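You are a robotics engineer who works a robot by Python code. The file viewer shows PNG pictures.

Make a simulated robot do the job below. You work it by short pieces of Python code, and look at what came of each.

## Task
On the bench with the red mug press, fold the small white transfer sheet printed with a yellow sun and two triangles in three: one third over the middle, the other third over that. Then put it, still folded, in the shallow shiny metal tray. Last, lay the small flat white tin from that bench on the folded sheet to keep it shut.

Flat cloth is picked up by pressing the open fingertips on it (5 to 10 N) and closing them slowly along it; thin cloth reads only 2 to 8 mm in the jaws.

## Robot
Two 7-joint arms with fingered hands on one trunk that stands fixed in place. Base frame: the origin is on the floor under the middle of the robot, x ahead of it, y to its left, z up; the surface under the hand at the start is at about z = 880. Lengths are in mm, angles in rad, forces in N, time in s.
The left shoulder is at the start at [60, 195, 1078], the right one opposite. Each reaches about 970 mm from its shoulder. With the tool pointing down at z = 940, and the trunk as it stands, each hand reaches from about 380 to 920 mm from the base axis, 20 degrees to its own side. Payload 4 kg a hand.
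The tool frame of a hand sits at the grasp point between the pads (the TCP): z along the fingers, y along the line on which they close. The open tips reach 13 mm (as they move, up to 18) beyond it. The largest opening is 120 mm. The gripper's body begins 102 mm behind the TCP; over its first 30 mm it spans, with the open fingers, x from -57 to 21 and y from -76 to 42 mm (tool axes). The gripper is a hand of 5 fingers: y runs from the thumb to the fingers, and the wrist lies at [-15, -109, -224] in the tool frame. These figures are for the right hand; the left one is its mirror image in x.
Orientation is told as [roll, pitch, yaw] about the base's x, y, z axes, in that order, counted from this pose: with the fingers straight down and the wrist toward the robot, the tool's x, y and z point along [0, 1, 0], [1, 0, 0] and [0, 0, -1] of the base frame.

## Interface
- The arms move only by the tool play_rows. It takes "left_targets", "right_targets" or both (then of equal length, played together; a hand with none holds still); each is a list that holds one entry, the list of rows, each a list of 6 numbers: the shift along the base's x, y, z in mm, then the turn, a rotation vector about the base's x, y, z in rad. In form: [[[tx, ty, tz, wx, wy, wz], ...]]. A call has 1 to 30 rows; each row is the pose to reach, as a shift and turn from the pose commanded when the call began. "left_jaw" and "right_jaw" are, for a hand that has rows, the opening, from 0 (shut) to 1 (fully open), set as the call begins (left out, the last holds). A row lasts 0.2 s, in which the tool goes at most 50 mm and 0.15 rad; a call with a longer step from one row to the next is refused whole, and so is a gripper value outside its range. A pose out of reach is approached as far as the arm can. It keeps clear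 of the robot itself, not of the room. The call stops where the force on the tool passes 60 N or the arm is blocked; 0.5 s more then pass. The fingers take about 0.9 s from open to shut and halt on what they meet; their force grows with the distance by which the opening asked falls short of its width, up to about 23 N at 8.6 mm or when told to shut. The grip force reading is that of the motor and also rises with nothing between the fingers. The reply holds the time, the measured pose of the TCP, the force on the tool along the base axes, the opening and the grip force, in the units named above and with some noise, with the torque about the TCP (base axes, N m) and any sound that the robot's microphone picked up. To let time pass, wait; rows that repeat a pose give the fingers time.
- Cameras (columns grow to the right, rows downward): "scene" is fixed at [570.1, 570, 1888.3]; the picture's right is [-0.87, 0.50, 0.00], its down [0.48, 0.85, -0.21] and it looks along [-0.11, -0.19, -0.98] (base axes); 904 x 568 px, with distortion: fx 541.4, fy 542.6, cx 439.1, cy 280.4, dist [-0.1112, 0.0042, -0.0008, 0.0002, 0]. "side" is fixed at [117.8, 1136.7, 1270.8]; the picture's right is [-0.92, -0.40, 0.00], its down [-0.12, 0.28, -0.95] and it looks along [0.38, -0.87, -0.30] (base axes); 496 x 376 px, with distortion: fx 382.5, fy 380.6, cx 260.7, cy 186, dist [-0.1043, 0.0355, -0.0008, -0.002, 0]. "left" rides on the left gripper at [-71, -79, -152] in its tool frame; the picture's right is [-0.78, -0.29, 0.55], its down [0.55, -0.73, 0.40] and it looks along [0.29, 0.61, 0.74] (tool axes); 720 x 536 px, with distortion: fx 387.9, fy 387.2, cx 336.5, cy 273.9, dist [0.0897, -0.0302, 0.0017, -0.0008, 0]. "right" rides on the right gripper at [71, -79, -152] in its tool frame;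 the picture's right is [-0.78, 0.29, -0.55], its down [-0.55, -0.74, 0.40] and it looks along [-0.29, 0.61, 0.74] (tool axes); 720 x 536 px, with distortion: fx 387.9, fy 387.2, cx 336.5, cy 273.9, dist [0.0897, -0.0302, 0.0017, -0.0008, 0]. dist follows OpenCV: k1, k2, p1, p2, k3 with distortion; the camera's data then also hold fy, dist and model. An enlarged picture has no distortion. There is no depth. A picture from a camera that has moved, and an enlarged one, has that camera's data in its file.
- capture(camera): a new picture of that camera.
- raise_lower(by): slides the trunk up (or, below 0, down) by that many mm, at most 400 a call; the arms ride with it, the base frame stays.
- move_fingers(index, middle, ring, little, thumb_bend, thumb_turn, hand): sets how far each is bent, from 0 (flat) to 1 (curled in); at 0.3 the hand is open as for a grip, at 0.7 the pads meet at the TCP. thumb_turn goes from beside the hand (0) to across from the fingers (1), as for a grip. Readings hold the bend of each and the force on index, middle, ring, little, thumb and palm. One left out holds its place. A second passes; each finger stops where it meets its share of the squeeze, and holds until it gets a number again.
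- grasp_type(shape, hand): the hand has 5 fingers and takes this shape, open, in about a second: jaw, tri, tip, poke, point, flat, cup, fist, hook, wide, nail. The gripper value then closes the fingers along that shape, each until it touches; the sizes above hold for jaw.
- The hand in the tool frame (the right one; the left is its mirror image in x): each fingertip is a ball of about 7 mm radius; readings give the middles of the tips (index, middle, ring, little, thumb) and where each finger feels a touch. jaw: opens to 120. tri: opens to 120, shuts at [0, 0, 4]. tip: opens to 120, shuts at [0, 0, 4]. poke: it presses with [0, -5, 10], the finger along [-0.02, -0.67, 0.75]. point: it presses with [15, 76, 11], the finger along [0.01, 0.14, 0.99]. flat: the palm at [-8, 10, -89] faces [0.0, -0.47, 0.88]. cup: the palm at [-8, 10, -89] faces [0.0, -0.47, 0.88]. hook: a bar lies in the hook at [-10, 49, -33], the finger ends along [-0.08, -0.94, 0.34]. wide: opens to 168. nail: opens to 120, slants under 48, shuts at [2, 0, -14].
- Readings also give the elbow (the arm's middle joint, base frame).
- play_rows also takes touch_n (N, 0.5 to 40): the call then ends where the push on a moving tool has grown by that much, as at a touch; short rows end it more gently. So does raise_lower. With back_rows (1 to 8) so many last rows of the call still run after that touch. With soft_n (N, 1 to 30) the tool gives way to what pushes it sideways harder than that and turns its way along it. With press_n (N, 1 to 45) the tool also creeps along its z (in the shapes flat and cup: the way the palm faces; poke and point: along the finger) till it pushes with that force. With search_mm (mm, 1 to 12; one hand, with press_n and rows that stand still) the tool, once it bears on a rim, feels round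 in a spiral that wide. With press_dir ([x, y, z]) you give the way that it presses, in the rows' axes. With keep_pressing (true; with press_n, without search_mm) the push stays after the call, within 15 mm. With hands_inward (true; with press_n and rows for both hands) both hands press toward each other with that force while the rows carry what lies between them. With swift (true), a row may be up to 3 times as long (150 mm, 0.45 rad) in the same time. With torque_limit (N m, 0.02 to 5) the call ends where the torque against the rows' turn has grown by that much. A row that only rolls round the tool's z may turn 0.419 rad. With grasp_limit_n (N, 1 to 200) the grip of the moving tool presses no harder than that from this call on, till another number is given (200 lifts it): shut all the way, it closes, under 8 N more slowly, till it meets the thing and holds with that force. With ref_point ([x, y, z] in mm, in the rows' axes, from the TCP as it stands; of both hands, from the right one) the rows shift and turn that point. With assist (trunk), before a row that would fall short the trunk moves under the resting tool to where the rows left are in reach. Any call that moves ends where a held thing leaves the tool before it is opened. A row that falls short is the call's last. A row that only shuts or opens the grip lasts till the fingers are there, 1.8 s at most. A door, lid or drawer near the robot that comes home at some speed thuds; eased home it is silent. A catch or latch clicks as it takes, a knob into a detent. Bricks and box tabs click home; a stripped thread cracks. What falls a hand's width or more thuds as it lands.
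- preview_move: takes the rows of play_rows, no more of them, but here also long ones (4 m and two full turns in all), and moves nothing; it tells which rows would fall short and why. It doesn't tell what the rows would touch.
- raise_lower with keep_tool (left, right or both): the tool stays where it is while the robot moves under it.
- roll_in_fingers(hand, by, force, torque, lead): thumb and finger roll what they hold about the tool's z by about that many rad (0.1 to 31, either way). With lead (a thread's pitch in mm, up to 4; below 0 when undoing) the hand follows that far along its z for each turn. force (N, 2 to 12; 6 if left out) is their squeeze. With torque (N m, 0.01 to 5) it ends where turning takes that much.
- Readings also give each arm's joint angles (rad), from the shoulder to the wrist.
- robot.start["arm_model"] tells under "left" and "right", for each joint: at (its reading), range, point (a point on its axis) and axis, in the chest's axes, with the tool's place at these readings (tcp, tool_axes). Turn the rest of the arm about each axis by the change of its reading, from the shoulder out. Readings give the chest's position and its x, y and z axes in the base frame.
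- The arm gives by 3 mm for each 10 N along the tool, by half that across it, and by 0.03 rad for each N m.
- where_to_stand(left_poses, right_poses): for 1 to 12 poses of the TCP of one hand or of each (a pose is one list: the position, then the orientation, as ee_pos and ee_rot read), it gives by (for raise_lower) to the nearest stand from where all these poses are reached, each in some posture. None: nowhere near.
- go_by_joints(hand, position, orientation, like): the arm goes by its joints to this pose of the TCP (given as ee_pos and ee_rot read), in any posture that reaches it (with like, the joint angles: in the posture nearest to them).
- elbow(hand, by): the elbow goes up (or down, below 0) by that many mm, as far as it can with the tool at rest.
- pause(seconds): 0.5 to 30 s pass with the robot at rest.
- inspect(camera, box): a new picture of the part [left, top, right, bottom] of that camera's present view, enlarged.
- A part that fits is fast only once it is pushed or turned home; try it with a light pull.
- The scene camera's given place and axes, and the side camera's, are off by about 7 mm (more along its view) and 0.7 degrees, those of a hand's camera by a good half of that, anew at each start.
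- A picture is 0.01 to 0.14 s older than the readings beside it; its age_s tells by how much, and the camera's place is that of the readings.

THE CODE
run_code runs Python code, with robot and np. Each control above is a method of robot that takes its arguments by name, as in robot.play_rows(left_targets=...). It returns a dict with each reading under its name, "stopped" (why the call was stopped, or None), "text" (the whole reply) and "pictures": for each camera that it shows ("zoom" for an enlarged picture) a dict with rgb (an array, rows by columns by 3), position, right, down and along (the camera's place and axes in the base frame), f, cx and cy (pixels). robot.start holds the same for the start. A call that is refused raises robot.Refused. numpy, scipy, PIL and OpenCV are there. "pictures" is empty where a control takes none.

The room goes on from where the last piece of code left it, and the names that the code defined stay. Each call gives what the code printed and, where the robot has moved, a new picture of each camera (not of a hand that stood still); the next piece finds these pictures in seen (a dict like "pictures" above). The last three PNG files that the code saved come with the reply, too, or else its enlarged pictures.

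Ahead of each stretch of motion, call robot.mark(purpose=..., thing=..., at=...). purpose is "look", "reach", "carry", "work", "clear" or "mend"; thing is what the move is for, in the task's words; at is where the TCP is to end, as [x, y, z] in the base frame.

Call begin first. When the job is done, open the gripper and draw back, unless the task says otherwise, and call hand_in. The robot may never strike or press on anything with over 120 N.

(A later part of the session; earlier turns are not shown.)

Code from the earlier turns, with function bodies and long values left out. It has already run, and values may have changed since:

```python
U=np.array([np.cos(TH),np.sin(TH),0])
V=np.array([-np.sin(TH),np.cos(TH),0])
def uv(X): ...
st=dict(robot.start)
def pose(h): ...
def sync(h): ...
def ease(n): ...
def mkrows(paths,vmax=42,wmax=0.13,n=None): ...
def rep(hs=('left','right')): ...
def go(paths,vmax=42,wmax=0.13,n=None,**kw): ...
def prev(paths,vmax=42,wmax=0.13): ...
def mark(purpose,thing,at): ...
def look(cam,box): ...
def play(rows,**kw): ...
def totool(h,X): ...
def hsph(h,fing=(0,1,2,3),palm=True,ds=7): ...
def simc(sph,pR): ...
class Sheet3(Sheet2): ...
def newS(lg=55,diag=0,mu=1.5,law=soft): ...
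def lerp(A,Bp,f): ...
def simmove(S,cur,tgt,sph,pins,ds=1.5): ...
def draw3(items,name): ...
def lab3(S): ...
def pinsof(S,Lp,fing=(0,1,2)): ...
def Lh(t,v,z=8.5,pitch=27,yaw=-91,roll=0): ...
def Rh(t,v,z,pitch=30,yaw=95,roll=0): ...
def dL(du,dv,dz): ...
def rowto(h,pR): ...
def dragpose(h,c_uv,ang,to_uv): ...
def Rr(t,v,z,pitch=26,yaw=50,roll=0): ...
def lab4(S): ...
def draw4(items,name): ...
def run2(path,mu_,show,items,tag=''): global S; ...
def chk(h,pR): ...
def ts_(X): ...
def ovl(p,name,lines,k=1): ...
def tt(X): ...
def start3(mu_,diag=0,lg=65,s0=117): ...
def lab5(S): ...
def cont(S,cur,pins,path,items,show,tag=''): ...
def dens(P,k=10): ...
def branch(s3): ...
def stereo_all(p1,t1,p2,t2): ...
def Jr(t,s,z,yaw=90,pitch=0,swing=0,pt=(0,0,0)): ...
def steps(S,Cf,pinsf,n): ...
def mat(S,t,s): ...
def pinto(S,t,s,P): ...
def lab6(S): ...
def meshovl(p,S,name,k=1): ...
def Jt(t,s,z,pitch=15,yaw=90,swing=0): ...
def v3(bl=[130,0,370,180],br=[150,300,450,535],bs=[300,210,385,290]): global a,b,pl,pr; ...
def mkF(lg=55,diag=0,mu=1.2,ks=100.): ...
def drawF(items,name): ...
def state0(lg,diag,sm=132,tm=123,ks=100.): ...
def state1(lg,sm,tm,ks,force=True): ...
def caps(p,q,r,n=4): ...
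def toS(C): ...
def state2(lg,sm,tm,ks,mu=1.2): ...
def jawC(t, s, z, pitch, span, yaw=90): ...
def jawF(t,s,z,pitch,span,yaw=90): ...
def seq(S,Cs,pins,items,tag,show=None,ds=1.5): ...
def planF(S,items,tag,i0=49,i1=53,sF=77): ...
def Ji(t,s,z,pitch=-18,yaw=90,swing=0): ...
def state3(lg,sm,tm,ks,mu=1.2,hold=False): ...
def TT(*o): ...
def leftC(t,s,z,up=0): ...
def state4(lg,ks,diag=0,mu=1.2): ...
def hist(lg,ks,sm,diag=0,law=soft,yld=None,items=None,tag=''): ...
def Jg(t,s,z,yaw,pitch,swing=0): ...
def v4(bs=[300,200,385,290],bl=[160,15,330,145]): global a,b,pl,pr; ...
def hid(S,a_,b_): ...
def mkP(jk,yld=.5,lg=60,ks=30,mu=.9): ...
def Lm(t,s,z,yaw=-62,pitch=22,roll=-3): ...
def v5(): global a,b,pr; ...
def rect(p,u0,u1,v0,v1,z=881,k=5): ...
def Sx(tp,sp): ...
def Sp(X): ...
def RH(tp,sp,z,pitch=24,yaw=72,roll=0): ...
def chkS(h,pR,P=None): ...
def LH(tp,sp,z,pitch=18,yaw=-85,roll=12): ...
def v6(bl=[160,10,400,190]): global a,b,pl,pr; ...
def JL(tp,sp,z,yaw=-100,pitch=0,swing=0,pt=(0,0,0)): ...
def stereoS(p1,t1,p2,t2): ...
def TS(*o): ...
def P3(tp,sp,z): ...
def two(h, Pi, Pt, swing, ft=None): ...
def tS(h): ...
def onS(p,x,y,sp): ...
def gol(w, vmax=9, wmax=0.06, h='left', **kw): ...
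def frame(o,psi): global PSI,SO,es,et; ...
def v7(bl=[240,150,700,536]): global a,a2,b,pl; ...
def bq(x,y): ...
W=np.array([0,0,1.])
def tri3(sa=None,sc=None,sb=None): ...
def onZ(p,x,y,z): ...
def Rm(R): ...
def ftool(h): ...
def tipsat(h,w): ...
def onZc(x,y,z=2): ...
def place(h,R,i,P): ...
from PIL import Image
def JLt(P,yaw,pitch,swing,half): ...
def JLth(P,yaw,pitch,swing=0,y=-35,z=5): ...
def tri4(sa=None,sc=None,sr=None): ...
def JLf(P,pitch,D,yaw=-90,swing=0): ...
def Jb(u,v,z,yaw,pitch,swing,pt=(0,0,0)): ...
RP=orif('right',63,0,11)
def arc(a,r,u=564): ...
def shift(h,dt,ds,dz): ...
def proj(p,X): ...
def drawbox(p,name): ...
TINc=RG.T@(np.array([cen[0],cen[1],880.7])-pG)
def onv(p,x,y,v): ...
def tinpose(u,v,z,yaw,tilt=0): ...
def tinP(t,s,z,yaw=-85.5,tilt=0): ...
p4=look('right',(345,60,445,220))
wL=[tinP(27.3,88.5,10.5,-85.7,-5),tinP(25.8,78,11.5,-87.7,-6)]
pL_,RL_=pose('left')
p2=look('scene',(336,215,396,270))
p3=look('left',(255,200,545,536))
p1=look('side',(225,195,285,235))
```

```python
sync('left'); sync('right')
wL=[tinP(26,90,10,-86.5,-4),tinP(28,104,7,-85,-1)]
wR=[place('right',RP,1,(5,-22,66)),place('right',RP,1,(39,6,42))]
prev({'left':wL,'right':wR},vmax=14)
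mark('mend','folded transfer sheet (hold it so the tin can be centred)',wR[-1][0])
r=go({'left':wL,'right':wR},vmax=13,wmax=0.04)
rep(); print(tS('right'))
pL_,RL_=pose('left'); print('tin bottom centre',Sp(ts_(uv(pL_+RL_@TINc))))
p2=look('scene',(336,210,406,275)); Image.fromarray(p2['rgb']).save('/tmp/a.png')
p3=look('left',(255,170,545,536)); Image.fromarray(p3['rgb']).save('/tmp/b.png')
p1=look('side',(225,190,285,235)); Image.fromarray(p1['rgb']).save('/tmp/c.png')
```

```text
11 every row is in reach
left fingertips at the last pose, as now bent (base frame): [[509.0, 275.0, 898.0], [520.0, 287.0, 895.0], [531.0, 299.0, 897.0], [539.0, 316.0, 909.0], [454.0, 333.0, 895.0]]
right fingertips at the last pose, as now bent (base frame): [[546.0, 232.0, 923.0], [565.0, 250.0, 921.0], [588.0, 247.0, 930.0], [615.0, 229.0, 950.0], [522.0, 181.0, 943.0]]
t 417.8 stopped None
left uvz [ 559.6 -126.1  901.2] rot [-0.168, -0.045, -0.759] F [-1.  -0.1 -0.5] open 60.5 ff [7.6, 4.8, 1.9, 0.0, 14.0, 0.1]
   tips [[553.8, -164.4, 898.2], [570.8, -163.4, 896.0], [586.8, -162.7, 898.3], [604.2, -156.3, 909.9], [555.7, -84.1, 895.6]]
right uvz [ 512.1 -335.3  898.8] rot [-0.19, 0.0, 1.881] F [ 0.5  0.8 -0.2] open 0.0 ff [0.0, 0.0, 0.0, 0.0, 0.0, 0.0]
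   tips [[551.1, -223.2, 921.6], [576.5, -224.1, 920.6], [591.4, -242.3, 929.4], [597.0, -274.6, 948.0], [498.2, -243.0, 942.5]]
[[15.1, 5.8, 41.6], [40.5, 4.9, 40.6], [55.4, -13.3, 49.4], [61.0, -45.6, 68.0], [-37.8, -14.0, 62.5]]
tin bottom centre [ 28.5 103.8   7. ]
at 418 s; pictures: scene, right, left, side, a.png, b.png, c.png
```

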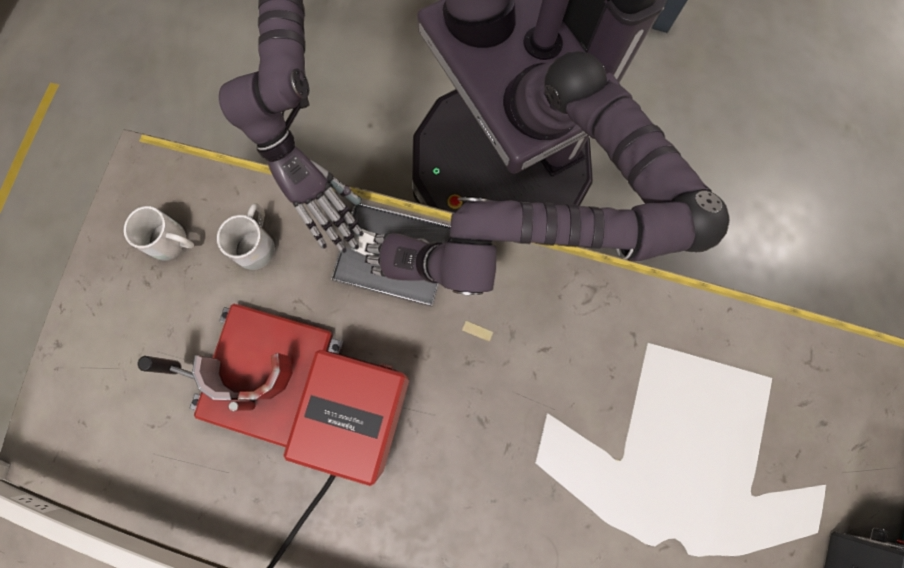

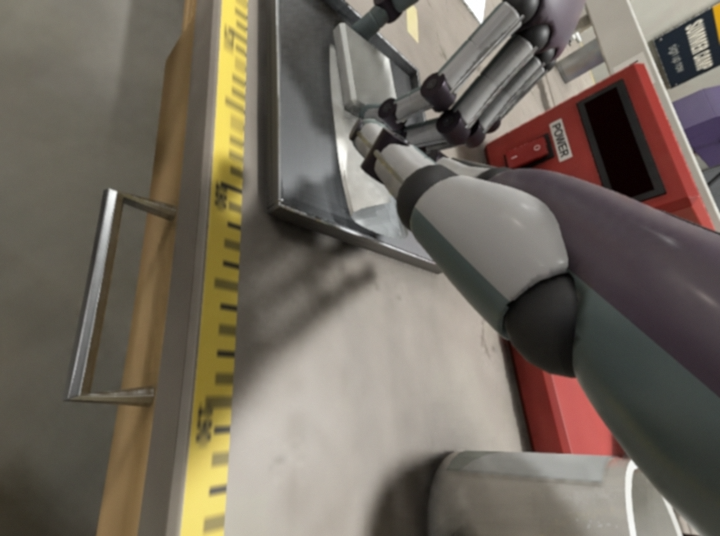

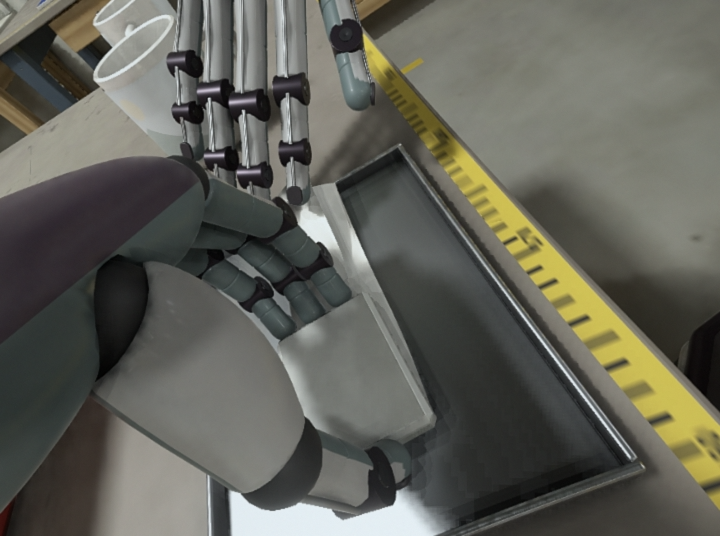

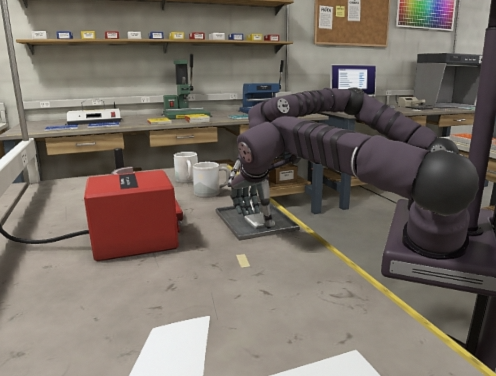

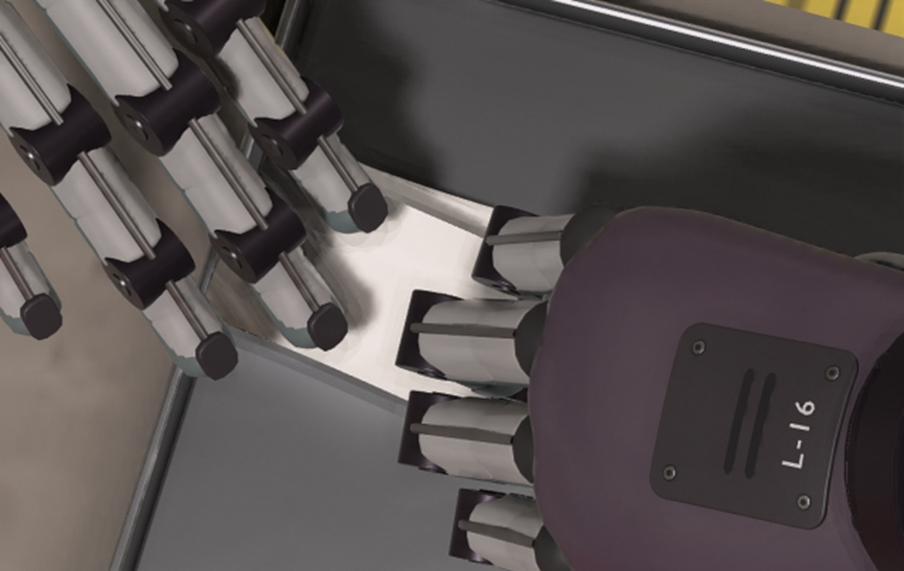

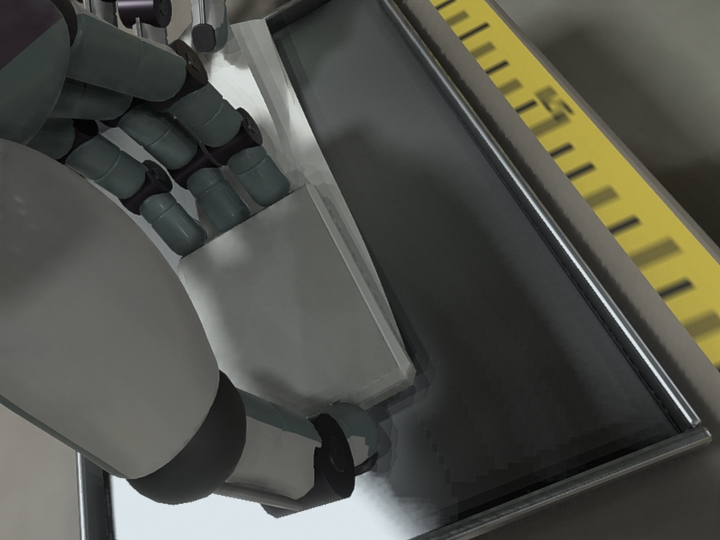

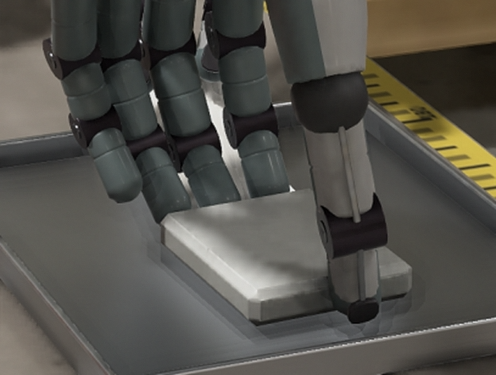

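```python
p4=look('right',(325,160,425,260)); Image.fromarray(p4['rgb']).save('/tmp/a.png')
p3=look('left',(285,160,385,260)); Image.fromarray(p3['rgb']).save('/tmp/b.png')
p5=look('right',(315,10,415,130)); Image.fromarray(p5['rgb']).save('/tmp/c.png')
```

```text
at 418 s; pictures: a.png, b.png, c.png
```

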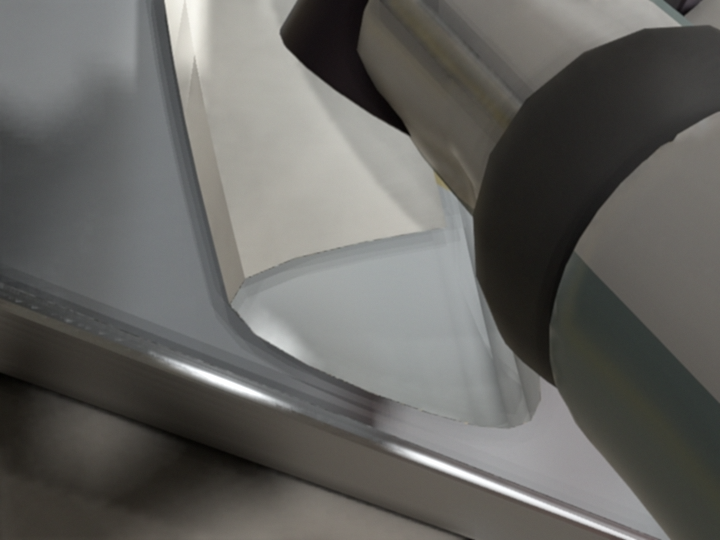

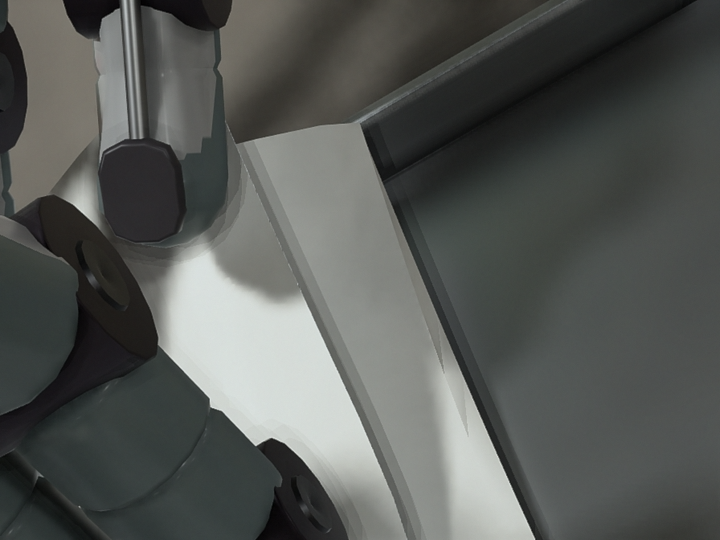

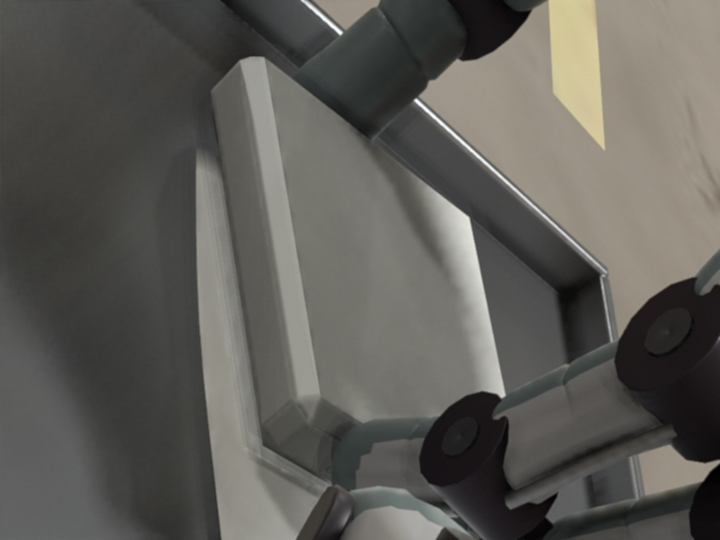

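```python
print('V right end',TS((p4,231,305),(p3,361,124)))
print('far right end',TS((p4,525,424),(p2,228,326)), onZ(p4,525,424,4))
print('V left end',onZ(p5,197,150,4),onZ(p5,197,150,7))
print('V',[onZ(p2,x,y,z).tolist() for x,y,z in [(370,165,6),(495,207,4)]],'far',[onZ(p2,x,y,4).tolist() for x,y in [(228,326),(300,355),(405,400)]])
print('V left cam',[onZ(p3,x,y,z).tolist() for x,y,z in [(535,540,4)]])
print('rim',onZ(p3,400,100,13),onZ(p4,220,385,13),onZ(p4,500,478,13))
p6=look('scene',(340,222,380,255)); Image.fromarray(p6['rgb']).save('/tmp/a.png')
```

```text
V right end ([-2.6, -21.9, 20.0], [2.0, 2.0])
far right end ([44.2, -20.1, 23.6], [4.3, 4.3]) [75.6 -7.5  4. ]
V left end [  6.8 131.9   4. ] [  3.7 126.7   7. ]
V [[-5.6, -1.5, 6.0], [-4.1, 27.5, 4.0]] far [[37.5, -21.3, 4.0], [39.7, -4.0, 4.0], [43.4, 21.2, 4.0]]
V left cam [[-1.8, 38.2, 4.0]]
rim [ -9.3 -29.2  13. ] [  5.  -27.1  13. ] [ 55.5 -24.5  13. ]
at 418 s; pictures: a.png
```

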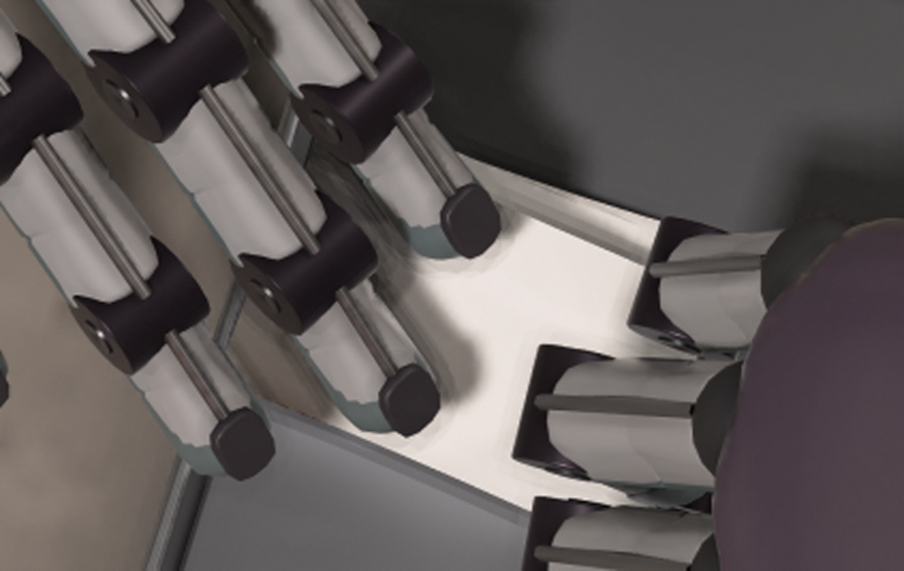

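```python
sync('right')
wR=[place('right',RP,1,P) for P in [(40,1,49),(39,-9,48),(39,-10,34),(39,-7,21),(39,-2.5,12),(39,-1,7.5)]]
mark('mend','folded transfer sheet (hold it so the tin can be centred)',wR[-1][0])
r=go({'right':wR},vmax=5,wmax=0.04,touch_n=2.5)
rep(); print(tS('right'),r.get('right_touch'))
p2=look('scene',(336,210,406,275)); Image.fromarray(p2['rgb']).save('/tmp/a.png')
p3=look('left',(255,170,545,536)); Image.fromarray(p3['rgb']).save('/tmp/b.png')
p4=look('right',(315,20,515,260)); Image.fromarray(p4['rgb']).save('/tmp/c.png')
```

```text
t 421.5 stopped None
left uvz [ 559.6 -126.   901.1] rot [-0.17, -0.042, -0.76] F [-0.3 -0.4  0.2] open 60.5 ff [7.5, 4.7, 1.9, 0.0, 14.0, 0.1]
   tips [[553.8, -164.2, 898.0], [570.7, -163.3, 895.8], [586.7, -162.6, 898.1], [604.2, -156.3, 909.6], [555.8, -84.0, 895.6]]
right uvz [ 511.3 -339.3  866.5] rot [-0.193, -0.004, 1.889] F [ 0.3 -0.7  1.4] open 0.0 ff [0.1, 0.1, 0.0, 0.0, 0.0, 0.1]
   tips [[549.3, -227.0, 889.7], [575.7, -226.4, 889.8], [589.7, -245.7, 897.7], [595.5, -278.1, 916.2], [496.5, -247.3, 910.3]]
[[13.3, 2.0, 9.7], [39.7, 2.6, 9.8], [53.7, -16.7, 17.7], [59.5, -49.1, 36.2], [-39.5, -18.3, 30.3]] None
at 422 s; pictures: scene, right, side, a.png, b.png, c.png
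```

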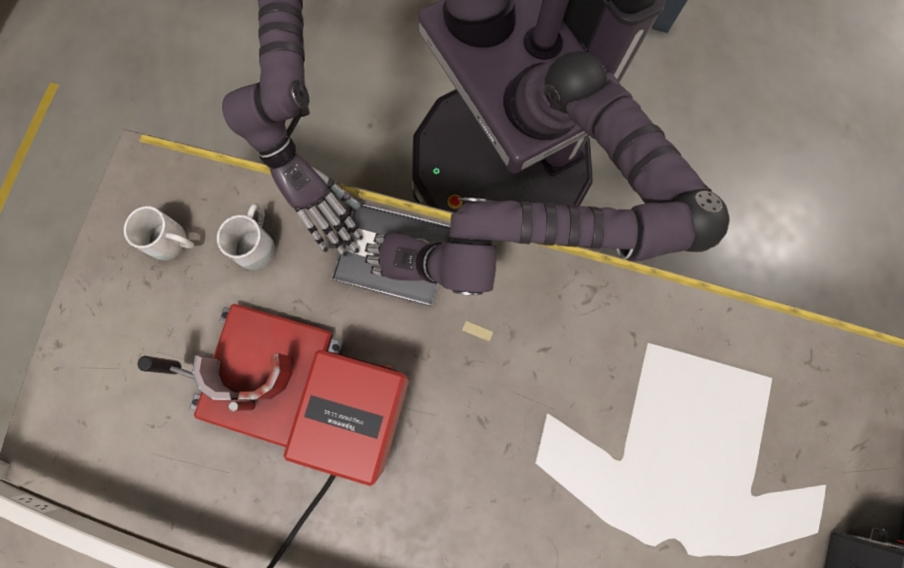

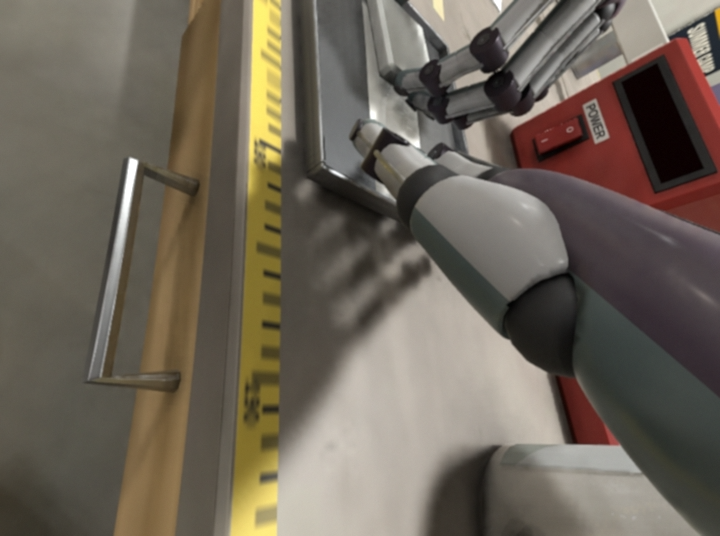

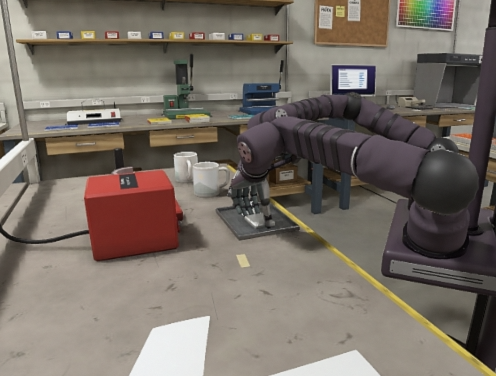

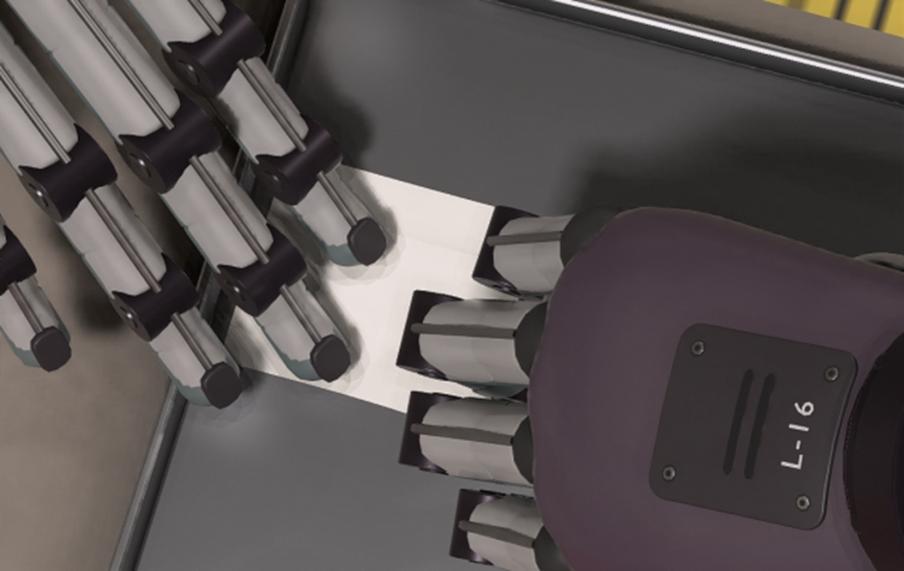

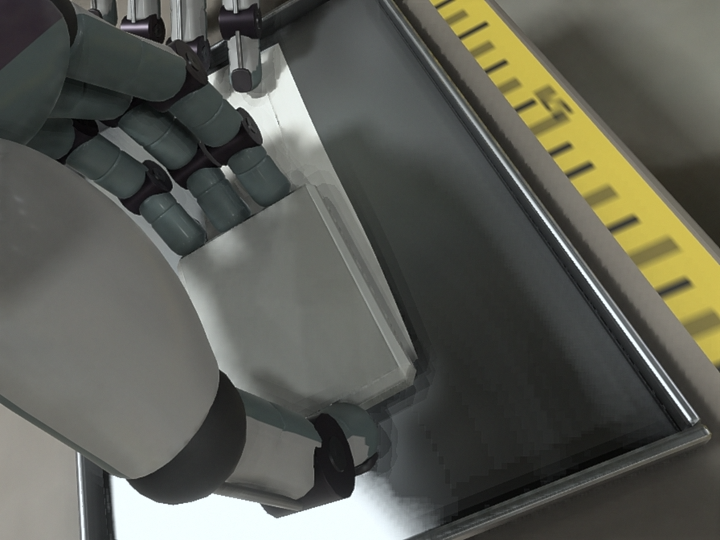

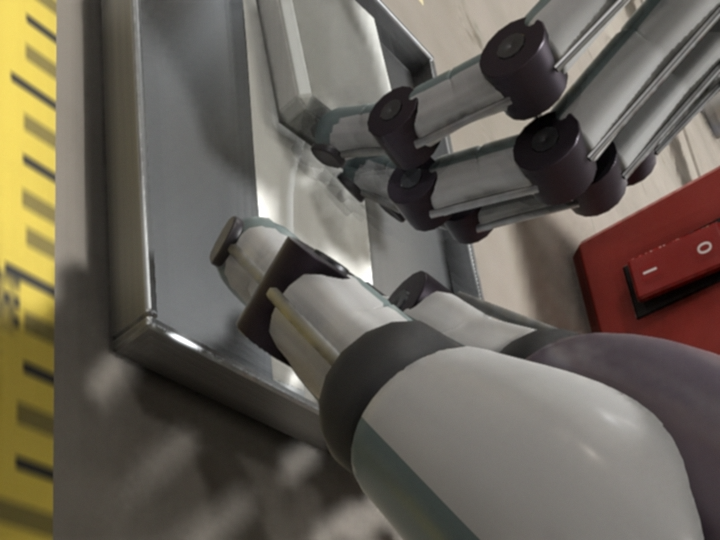

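```python
print('V right end',onZ(p3,278,44,3),'V',onZ(p3,415,350,4),'far',onZ(p2,250,370,3),onZ(p2,405,412,3))
sync('left')
wL=[tinP(28.5,104,30,-85.5,0),tinP(30,100,54,-87,-1),tinP(35,76,62,-91,-3)]
rl=mkrows({'left':wL},11,0.05)['left']; n=len(rl); print(n,[np.round(uv(x[:3]),1).tolist() for x in rl])
k=n-5
sR=np.r_[np.zeros(k),ease(5)[0]]; zR=np.minimum(1,np.arange(1,n+1)/2)
rr=np.array([np.r_[16*a*V+2*a*U-1.0*b*W,0,0,0] for a,b in zip(sR,zR)])
mark('mend','small flat white tin (centre it on the sheet)',tinP(24,74,4,-91)[0])
r=play({'left':rl,'right':rr})
rep(); print(tS('right'))
p2=look('scene',(336,205,456,295)); Image.fromarray(p2['rgb']).save('/tmp/a.png')
p3=look('left',(255,200,565,536)); Image.fromarray(p3['rgb']).save('/tmp/b.png')
p1=look('side',(225,185,285,235)); Image.fromarray(p1['rgb']).save('/tmp/c.png')
```

```text
V right end [ -3.4 -20.9   3. ] V [ -4.1 129.1   4. ] far [ 45.6 -13.9   3. ] [45.8 21.8  3. ]
9 [[0.0, -0.0, 3.5], [0.0, -0.0, 10.5], [0.0, -0.1, 21.0], [0.2, -0.7, 31.4], [0.8, -2.1, 41.8], [2.4, -7.2, 50.4], [4.4, -16.8, 54.0], [5.8, -23.5, 55.0], [6.4, -27.0, 55.1]]
t 424.0 stopped None
left uvz [ 565.2 -151.8  955.9] rot [-0.163, -0.079, -0.859] F [-0.4 -0.  -0.6] open 60.5 ff [7.4, 4.7, 1.8, 0.0, 14.0, 0.0]
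   tips [[555.6, -189.4, 954.1], [572.6, -190.2, 952.0], [588.6, -191.0, 954.4], [606.6, -186.0, 965.9], [565.5, -109.9, 948.9]]
right uvz [ 513.7 -324.3  866.8] rot [-0.196, -0.014, 1.886] F [-0.4 -0.1  4.7] open 114.2 ff [0.0, 0.1, 0.0, 0.0, 0.1, 0.0]
   tips [[551.9, -212.3, 891.1], [578.1, -213.1, 889.3], [592.2, -231.2, 899.3], [597.8, -263.8, 917.6], [498.9, -232.6, 911.2]]
[[15.9, 16.7, 11.1], [42.1, 15.9, 9.3], [56.2, -2.2, 19.3], [61.8, -34.8, 37.6], [-37.1, -3.6, 31.2]]
at 424 s; pictures: scene, right, left, side, a.png, b.png, c.png
```

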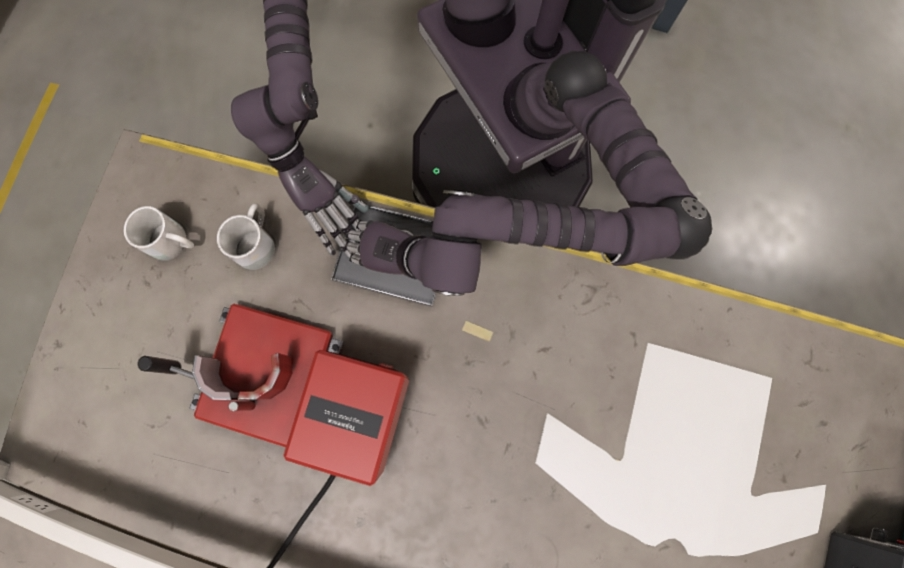

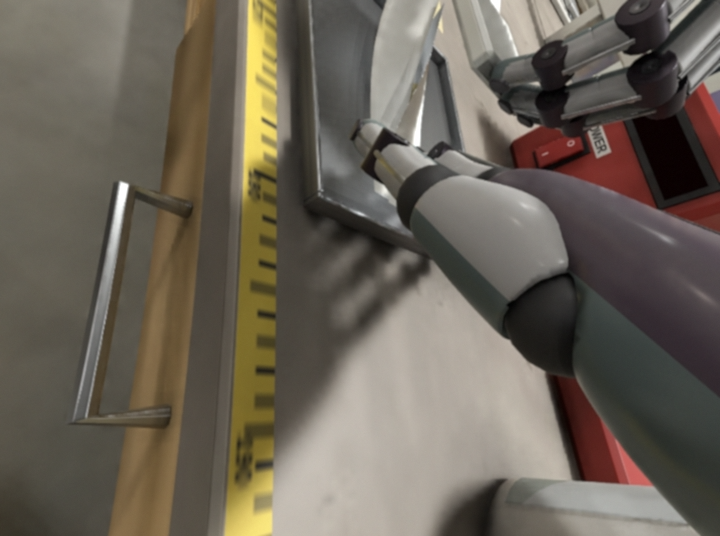

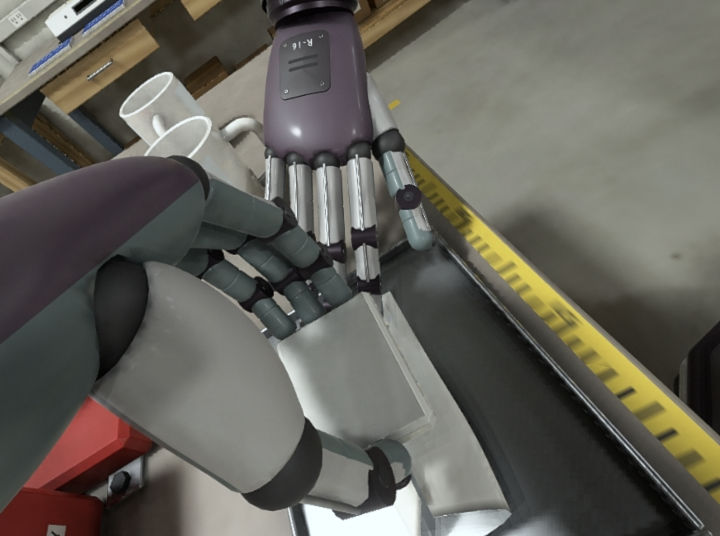

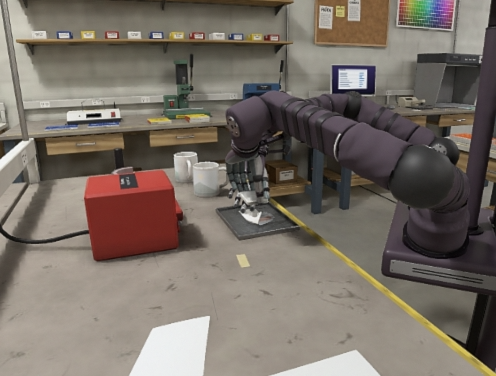

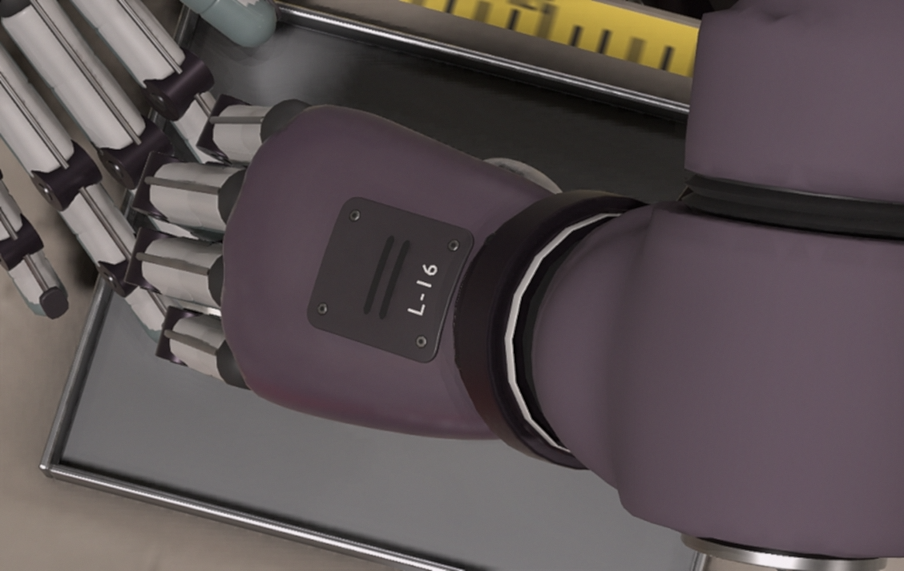

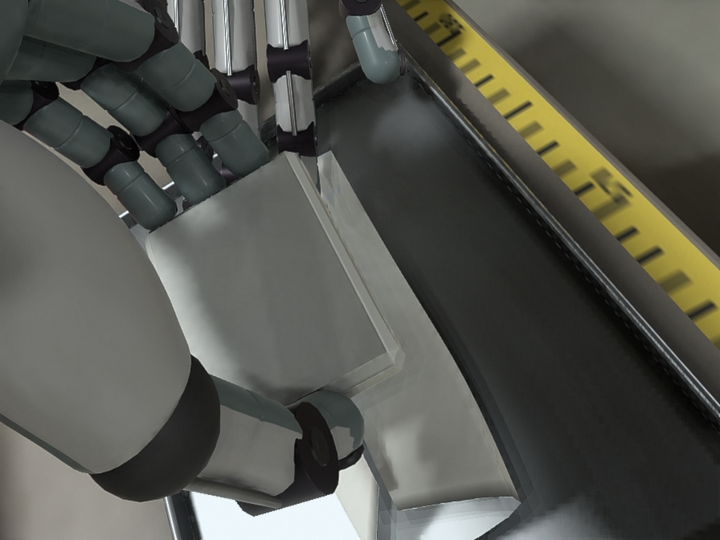

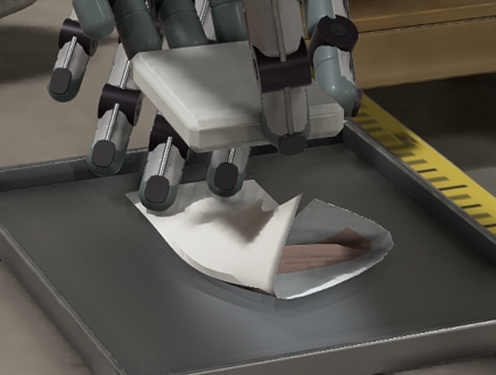

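```python
print('V right end',onZ(p3,331,152,3),'V mid',onZ(p3,405,275,4),onZ(p3,450,350,6))
print('V left end',TS((p3,519,501),(p1,392,240)),'f1 corner',TS((p3,396,508),(p1,314,199)))
print('far right',onZ(p1,126,194,3),'far',onZ(p1,185,258,3),'far left',onZ(p1,285,298,20))
print('f2 corner',TS((p3,378,484),(p1,302,195)))
pL_,RL_=pose('left'); print('tin bottom centre',Sp(ts_(uv(pL_+RL_@TINc))))
```

```text
V right end [-1.4 -0.8  3. ] V mid [-1.2 65.8  4. ] [-1.2 97.2  6. ]
V left end ([3.0, 145.7, 33.7], [0.2, 0.2]) f1 corner ([28.5, 137.9, 49.2], [0.6, 0.6])
far right [48.5 -0.4  3. ] far [48.3 65.9  3. ] far left [ 42. 148.  20.]
f2 corner ([30.3, 131.3, 48.5], [0.7, 0.7])
tin bottom centre [34.2 77.2 61.7]
at 424 s; pictures: none, as the robot has not moved
```

```python
sync('left')
wL=[tinP(33.5,75.5,47,-90.5,-5.5),tinP(27,75,33,-90.5,-8),tinP(24.5,75,22,-90.5,-9),tinP(24,75,6.5,-90.5,-9)]
mark('mend','small flat white tin (centre it on the sheet)',wL[-1][0])
r=go({'left':wL},vmax=5,wmax=0.04,touch_n=3)
rep(); print(tS('left'),tS('right'),r.get('left_touch'),r.get('right_touch'))
pL_,RL_=pose('left'); print('tin bottom centre',Sp(ts_(uv(pL_+RL_@TINc))))
p3=look('left',(255,200,565,536)); Image.fromarray(p3['rgb']).save('/tmp/b.png')
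p1=look('side',(225,185,285,235)); Image.fromarray(p1['rgb']).save('/tmp/c.png')
p4=look('right',(340,20,520,220)); Image.fromarray(p4['rgb']).save('/tmp/a.png')
```

```text
STOP: stopped in row 14 (left hand): the force on the tool changed by as much as was asked; the commanded pose now lies on the row's line, as far along as the tool got
t 427.7 stopped stopped in row 14 (left hand): the force on the tool changed by as much as was asked; the commanded pose now lies on the row's line, as far along as the tool got
left uvz [ 554.5 -156.7  903.7] rot [-0.16, -0.188, -0.848] F [-0.1 -1.3  0.8] open 60.3 ff [7.8, 4.8, 1.9, 0.0, 14.7, 0.1]
   tips [[545.4, -194.3, 906.1], [562.4, -195.6, 904.1], [578.4, -195.5, 906.4], [596.3, -189.1, 917.1], [554.3, -115.7, 892.1]]
right uvz [ 514.8 -323.2  869.2] rot [-0.192, -0.018, 1.89] F [-0.6  0.6  0.7] open 114.2 ff [0.0, 0.1, 0.1, 0.1, 0.0, 0.0]
   tips [[552.6, -211.2, 894.1], [577.3, -211.4, 891.7], [593.0, -229.9, 902.0], [598.7, -262.6, 920.2], [499.7, -231.8, 914.1]]
[[9.4, 34.7, 26.1], [26.4, 33.4, 24.1], [42.4, 33.5, 26.4], [60.3, 39.9, 37.1], [18.3, 113.3, 12.1]] [[16.6, 17.8, 14.1], [41.3, 17.6, 11.7], [57.0, -0.9, 22.0], [62.7, -33.6, 40.2], [-36.3, -2.8, 34.1]] [[-6.6, 34.4, 4.7], [11.1, 33.6, 5.4], [27.2, 31.5, 0.3], None, [-1.6, -37.2, 4.5]] None
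tin bottom centre [23.5 70.8  9.6]
at 428 s; pictures: scene, left, side, b.png, c.png, a.png
```

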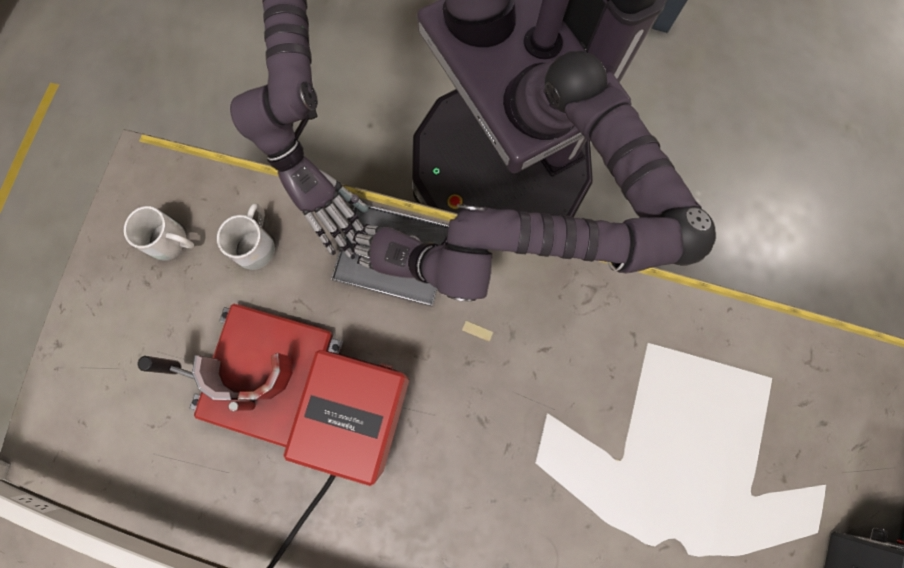

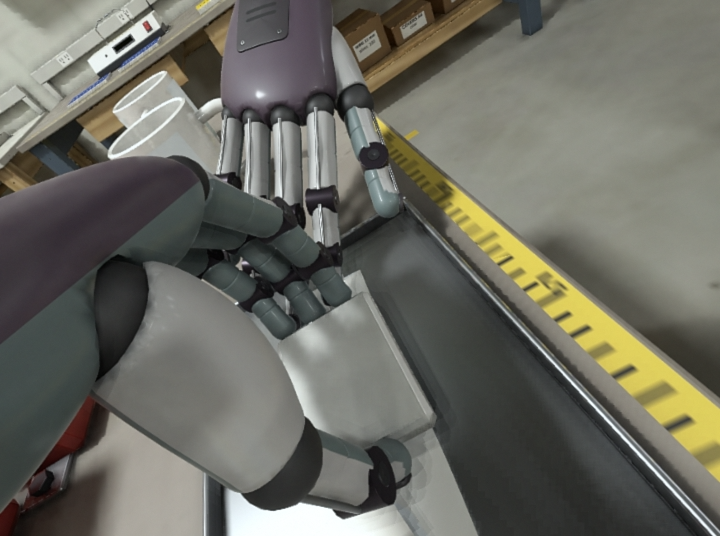

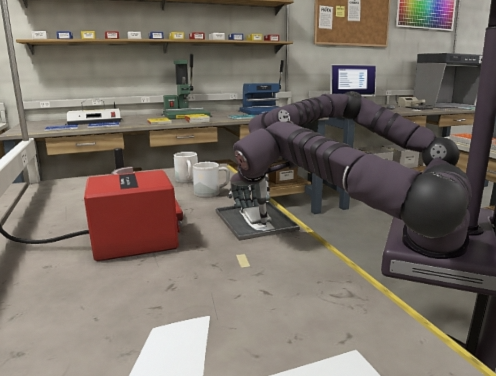

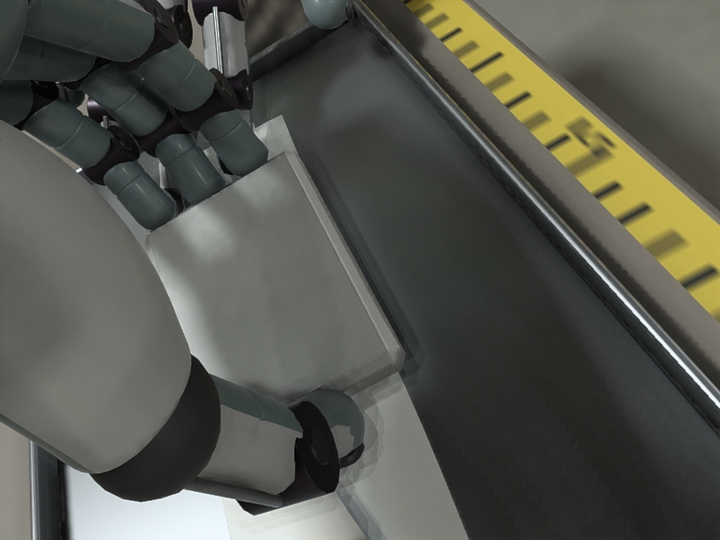

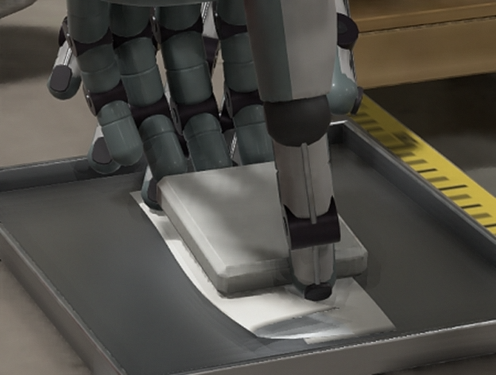

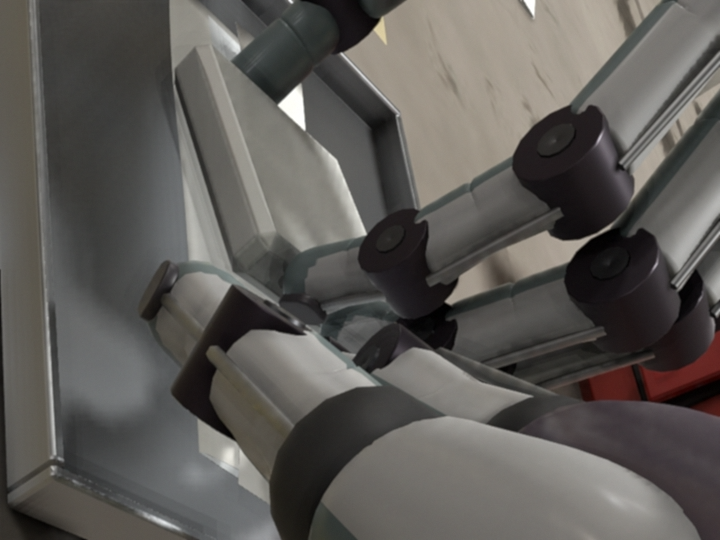

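```python
mark('work','small flat white tin (hold the sheet with it)',st['left_ee_pos'])
r=play({'left':np.zeros((3,6))},press_n=4,press_dir=[0,0,-1],keep_pressing=True)
rep(['left']); print(r.get('left_touch'))
if uv(st['left_wrist_force'])[2]>2.2:
    sync('right')
    wR=[shift('right',-1,-7,5),shift('right',-5,-22,16),shift('right',-22,-42,38),shift('right',-85,-72,85)]
    mark('clear','folded transfer sheet',wR[-1][0])
    r=go({'right':wR},vmax=14,wmax=0.06)
    rep()
pL_,RL_=pose('left'); print('tin bottom centre',Sp(ts_(uv(pL_+RL_@TINc))))
p3=look('left',(255,200,565,536)); Image.fromarray(p3['rgb']).save('/tmp/b.png')
p1=look('side',(225,185,285,235)); Image.fromarray(p1['rgb']).save('/tmp/c.png')
p4=look('right',(335,50,455,220)); Image.fromarray(p4['rgb']).save('/tmp/a.png')
```

```text
t 428.8 stopped None
left uvz [ 554.9 -156.6  903.6] rot [-0.16, -0.188, -0.848] F [-0.1 -0.7  4.4] open 60.3 ff [8.0, 4.9, 1.9, 0.0, 15.2, 0.0]
   tips [[545.7, -194.3, 906.0], [562.7, -195.5, 904.0], [578.7, -195.4, 906.3], [596.7, -189.0, 917.0], [554.7, -115.7, 892.0]]
[[-6.3, 34.1, 4.7], [10.5, 32.3, 5.1], [26.6, 32.7, -0.7], None, [-2.2, -37.1, 4.9]]
t 432.1 stopped None
left uvz [ 554.4 -156.5  903.6] rot [-0.162, -0.187, -0.849] F [-0.6  1.3  2.5] open 60.3 ff [7.7, 4.7, 1.7, 0.0, 14.9, 0.0]
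   tips [[545.3, -194.1, 906.0], [562.2, -195.4, 904.0], [578.3, -195.3, 906.2], [596.3, -189.0, 916.9], [554.3, -115.5, 892.1]]
right uvz [ 428.4 -396.4  952.8] rot [-0.194, -0.01, 1.888] F [ 0.2 -0.4 -0.5] open 114.2 ff [0.0, 0.1, 0.0, 0.0, 0.0, 0.0]
   tips [[466.4, -284.2, 976.7], [492.2, -285.5, 974.3], [506.7, -303.0, 984.7], [512.5, -335.5, 1003.1], [413.5, -304.6, 997.0]]
tin bottom centre [23.4 71.   9.4]
at 432 s; pictures: scene, right, side, b.png, c.png, a.png
```

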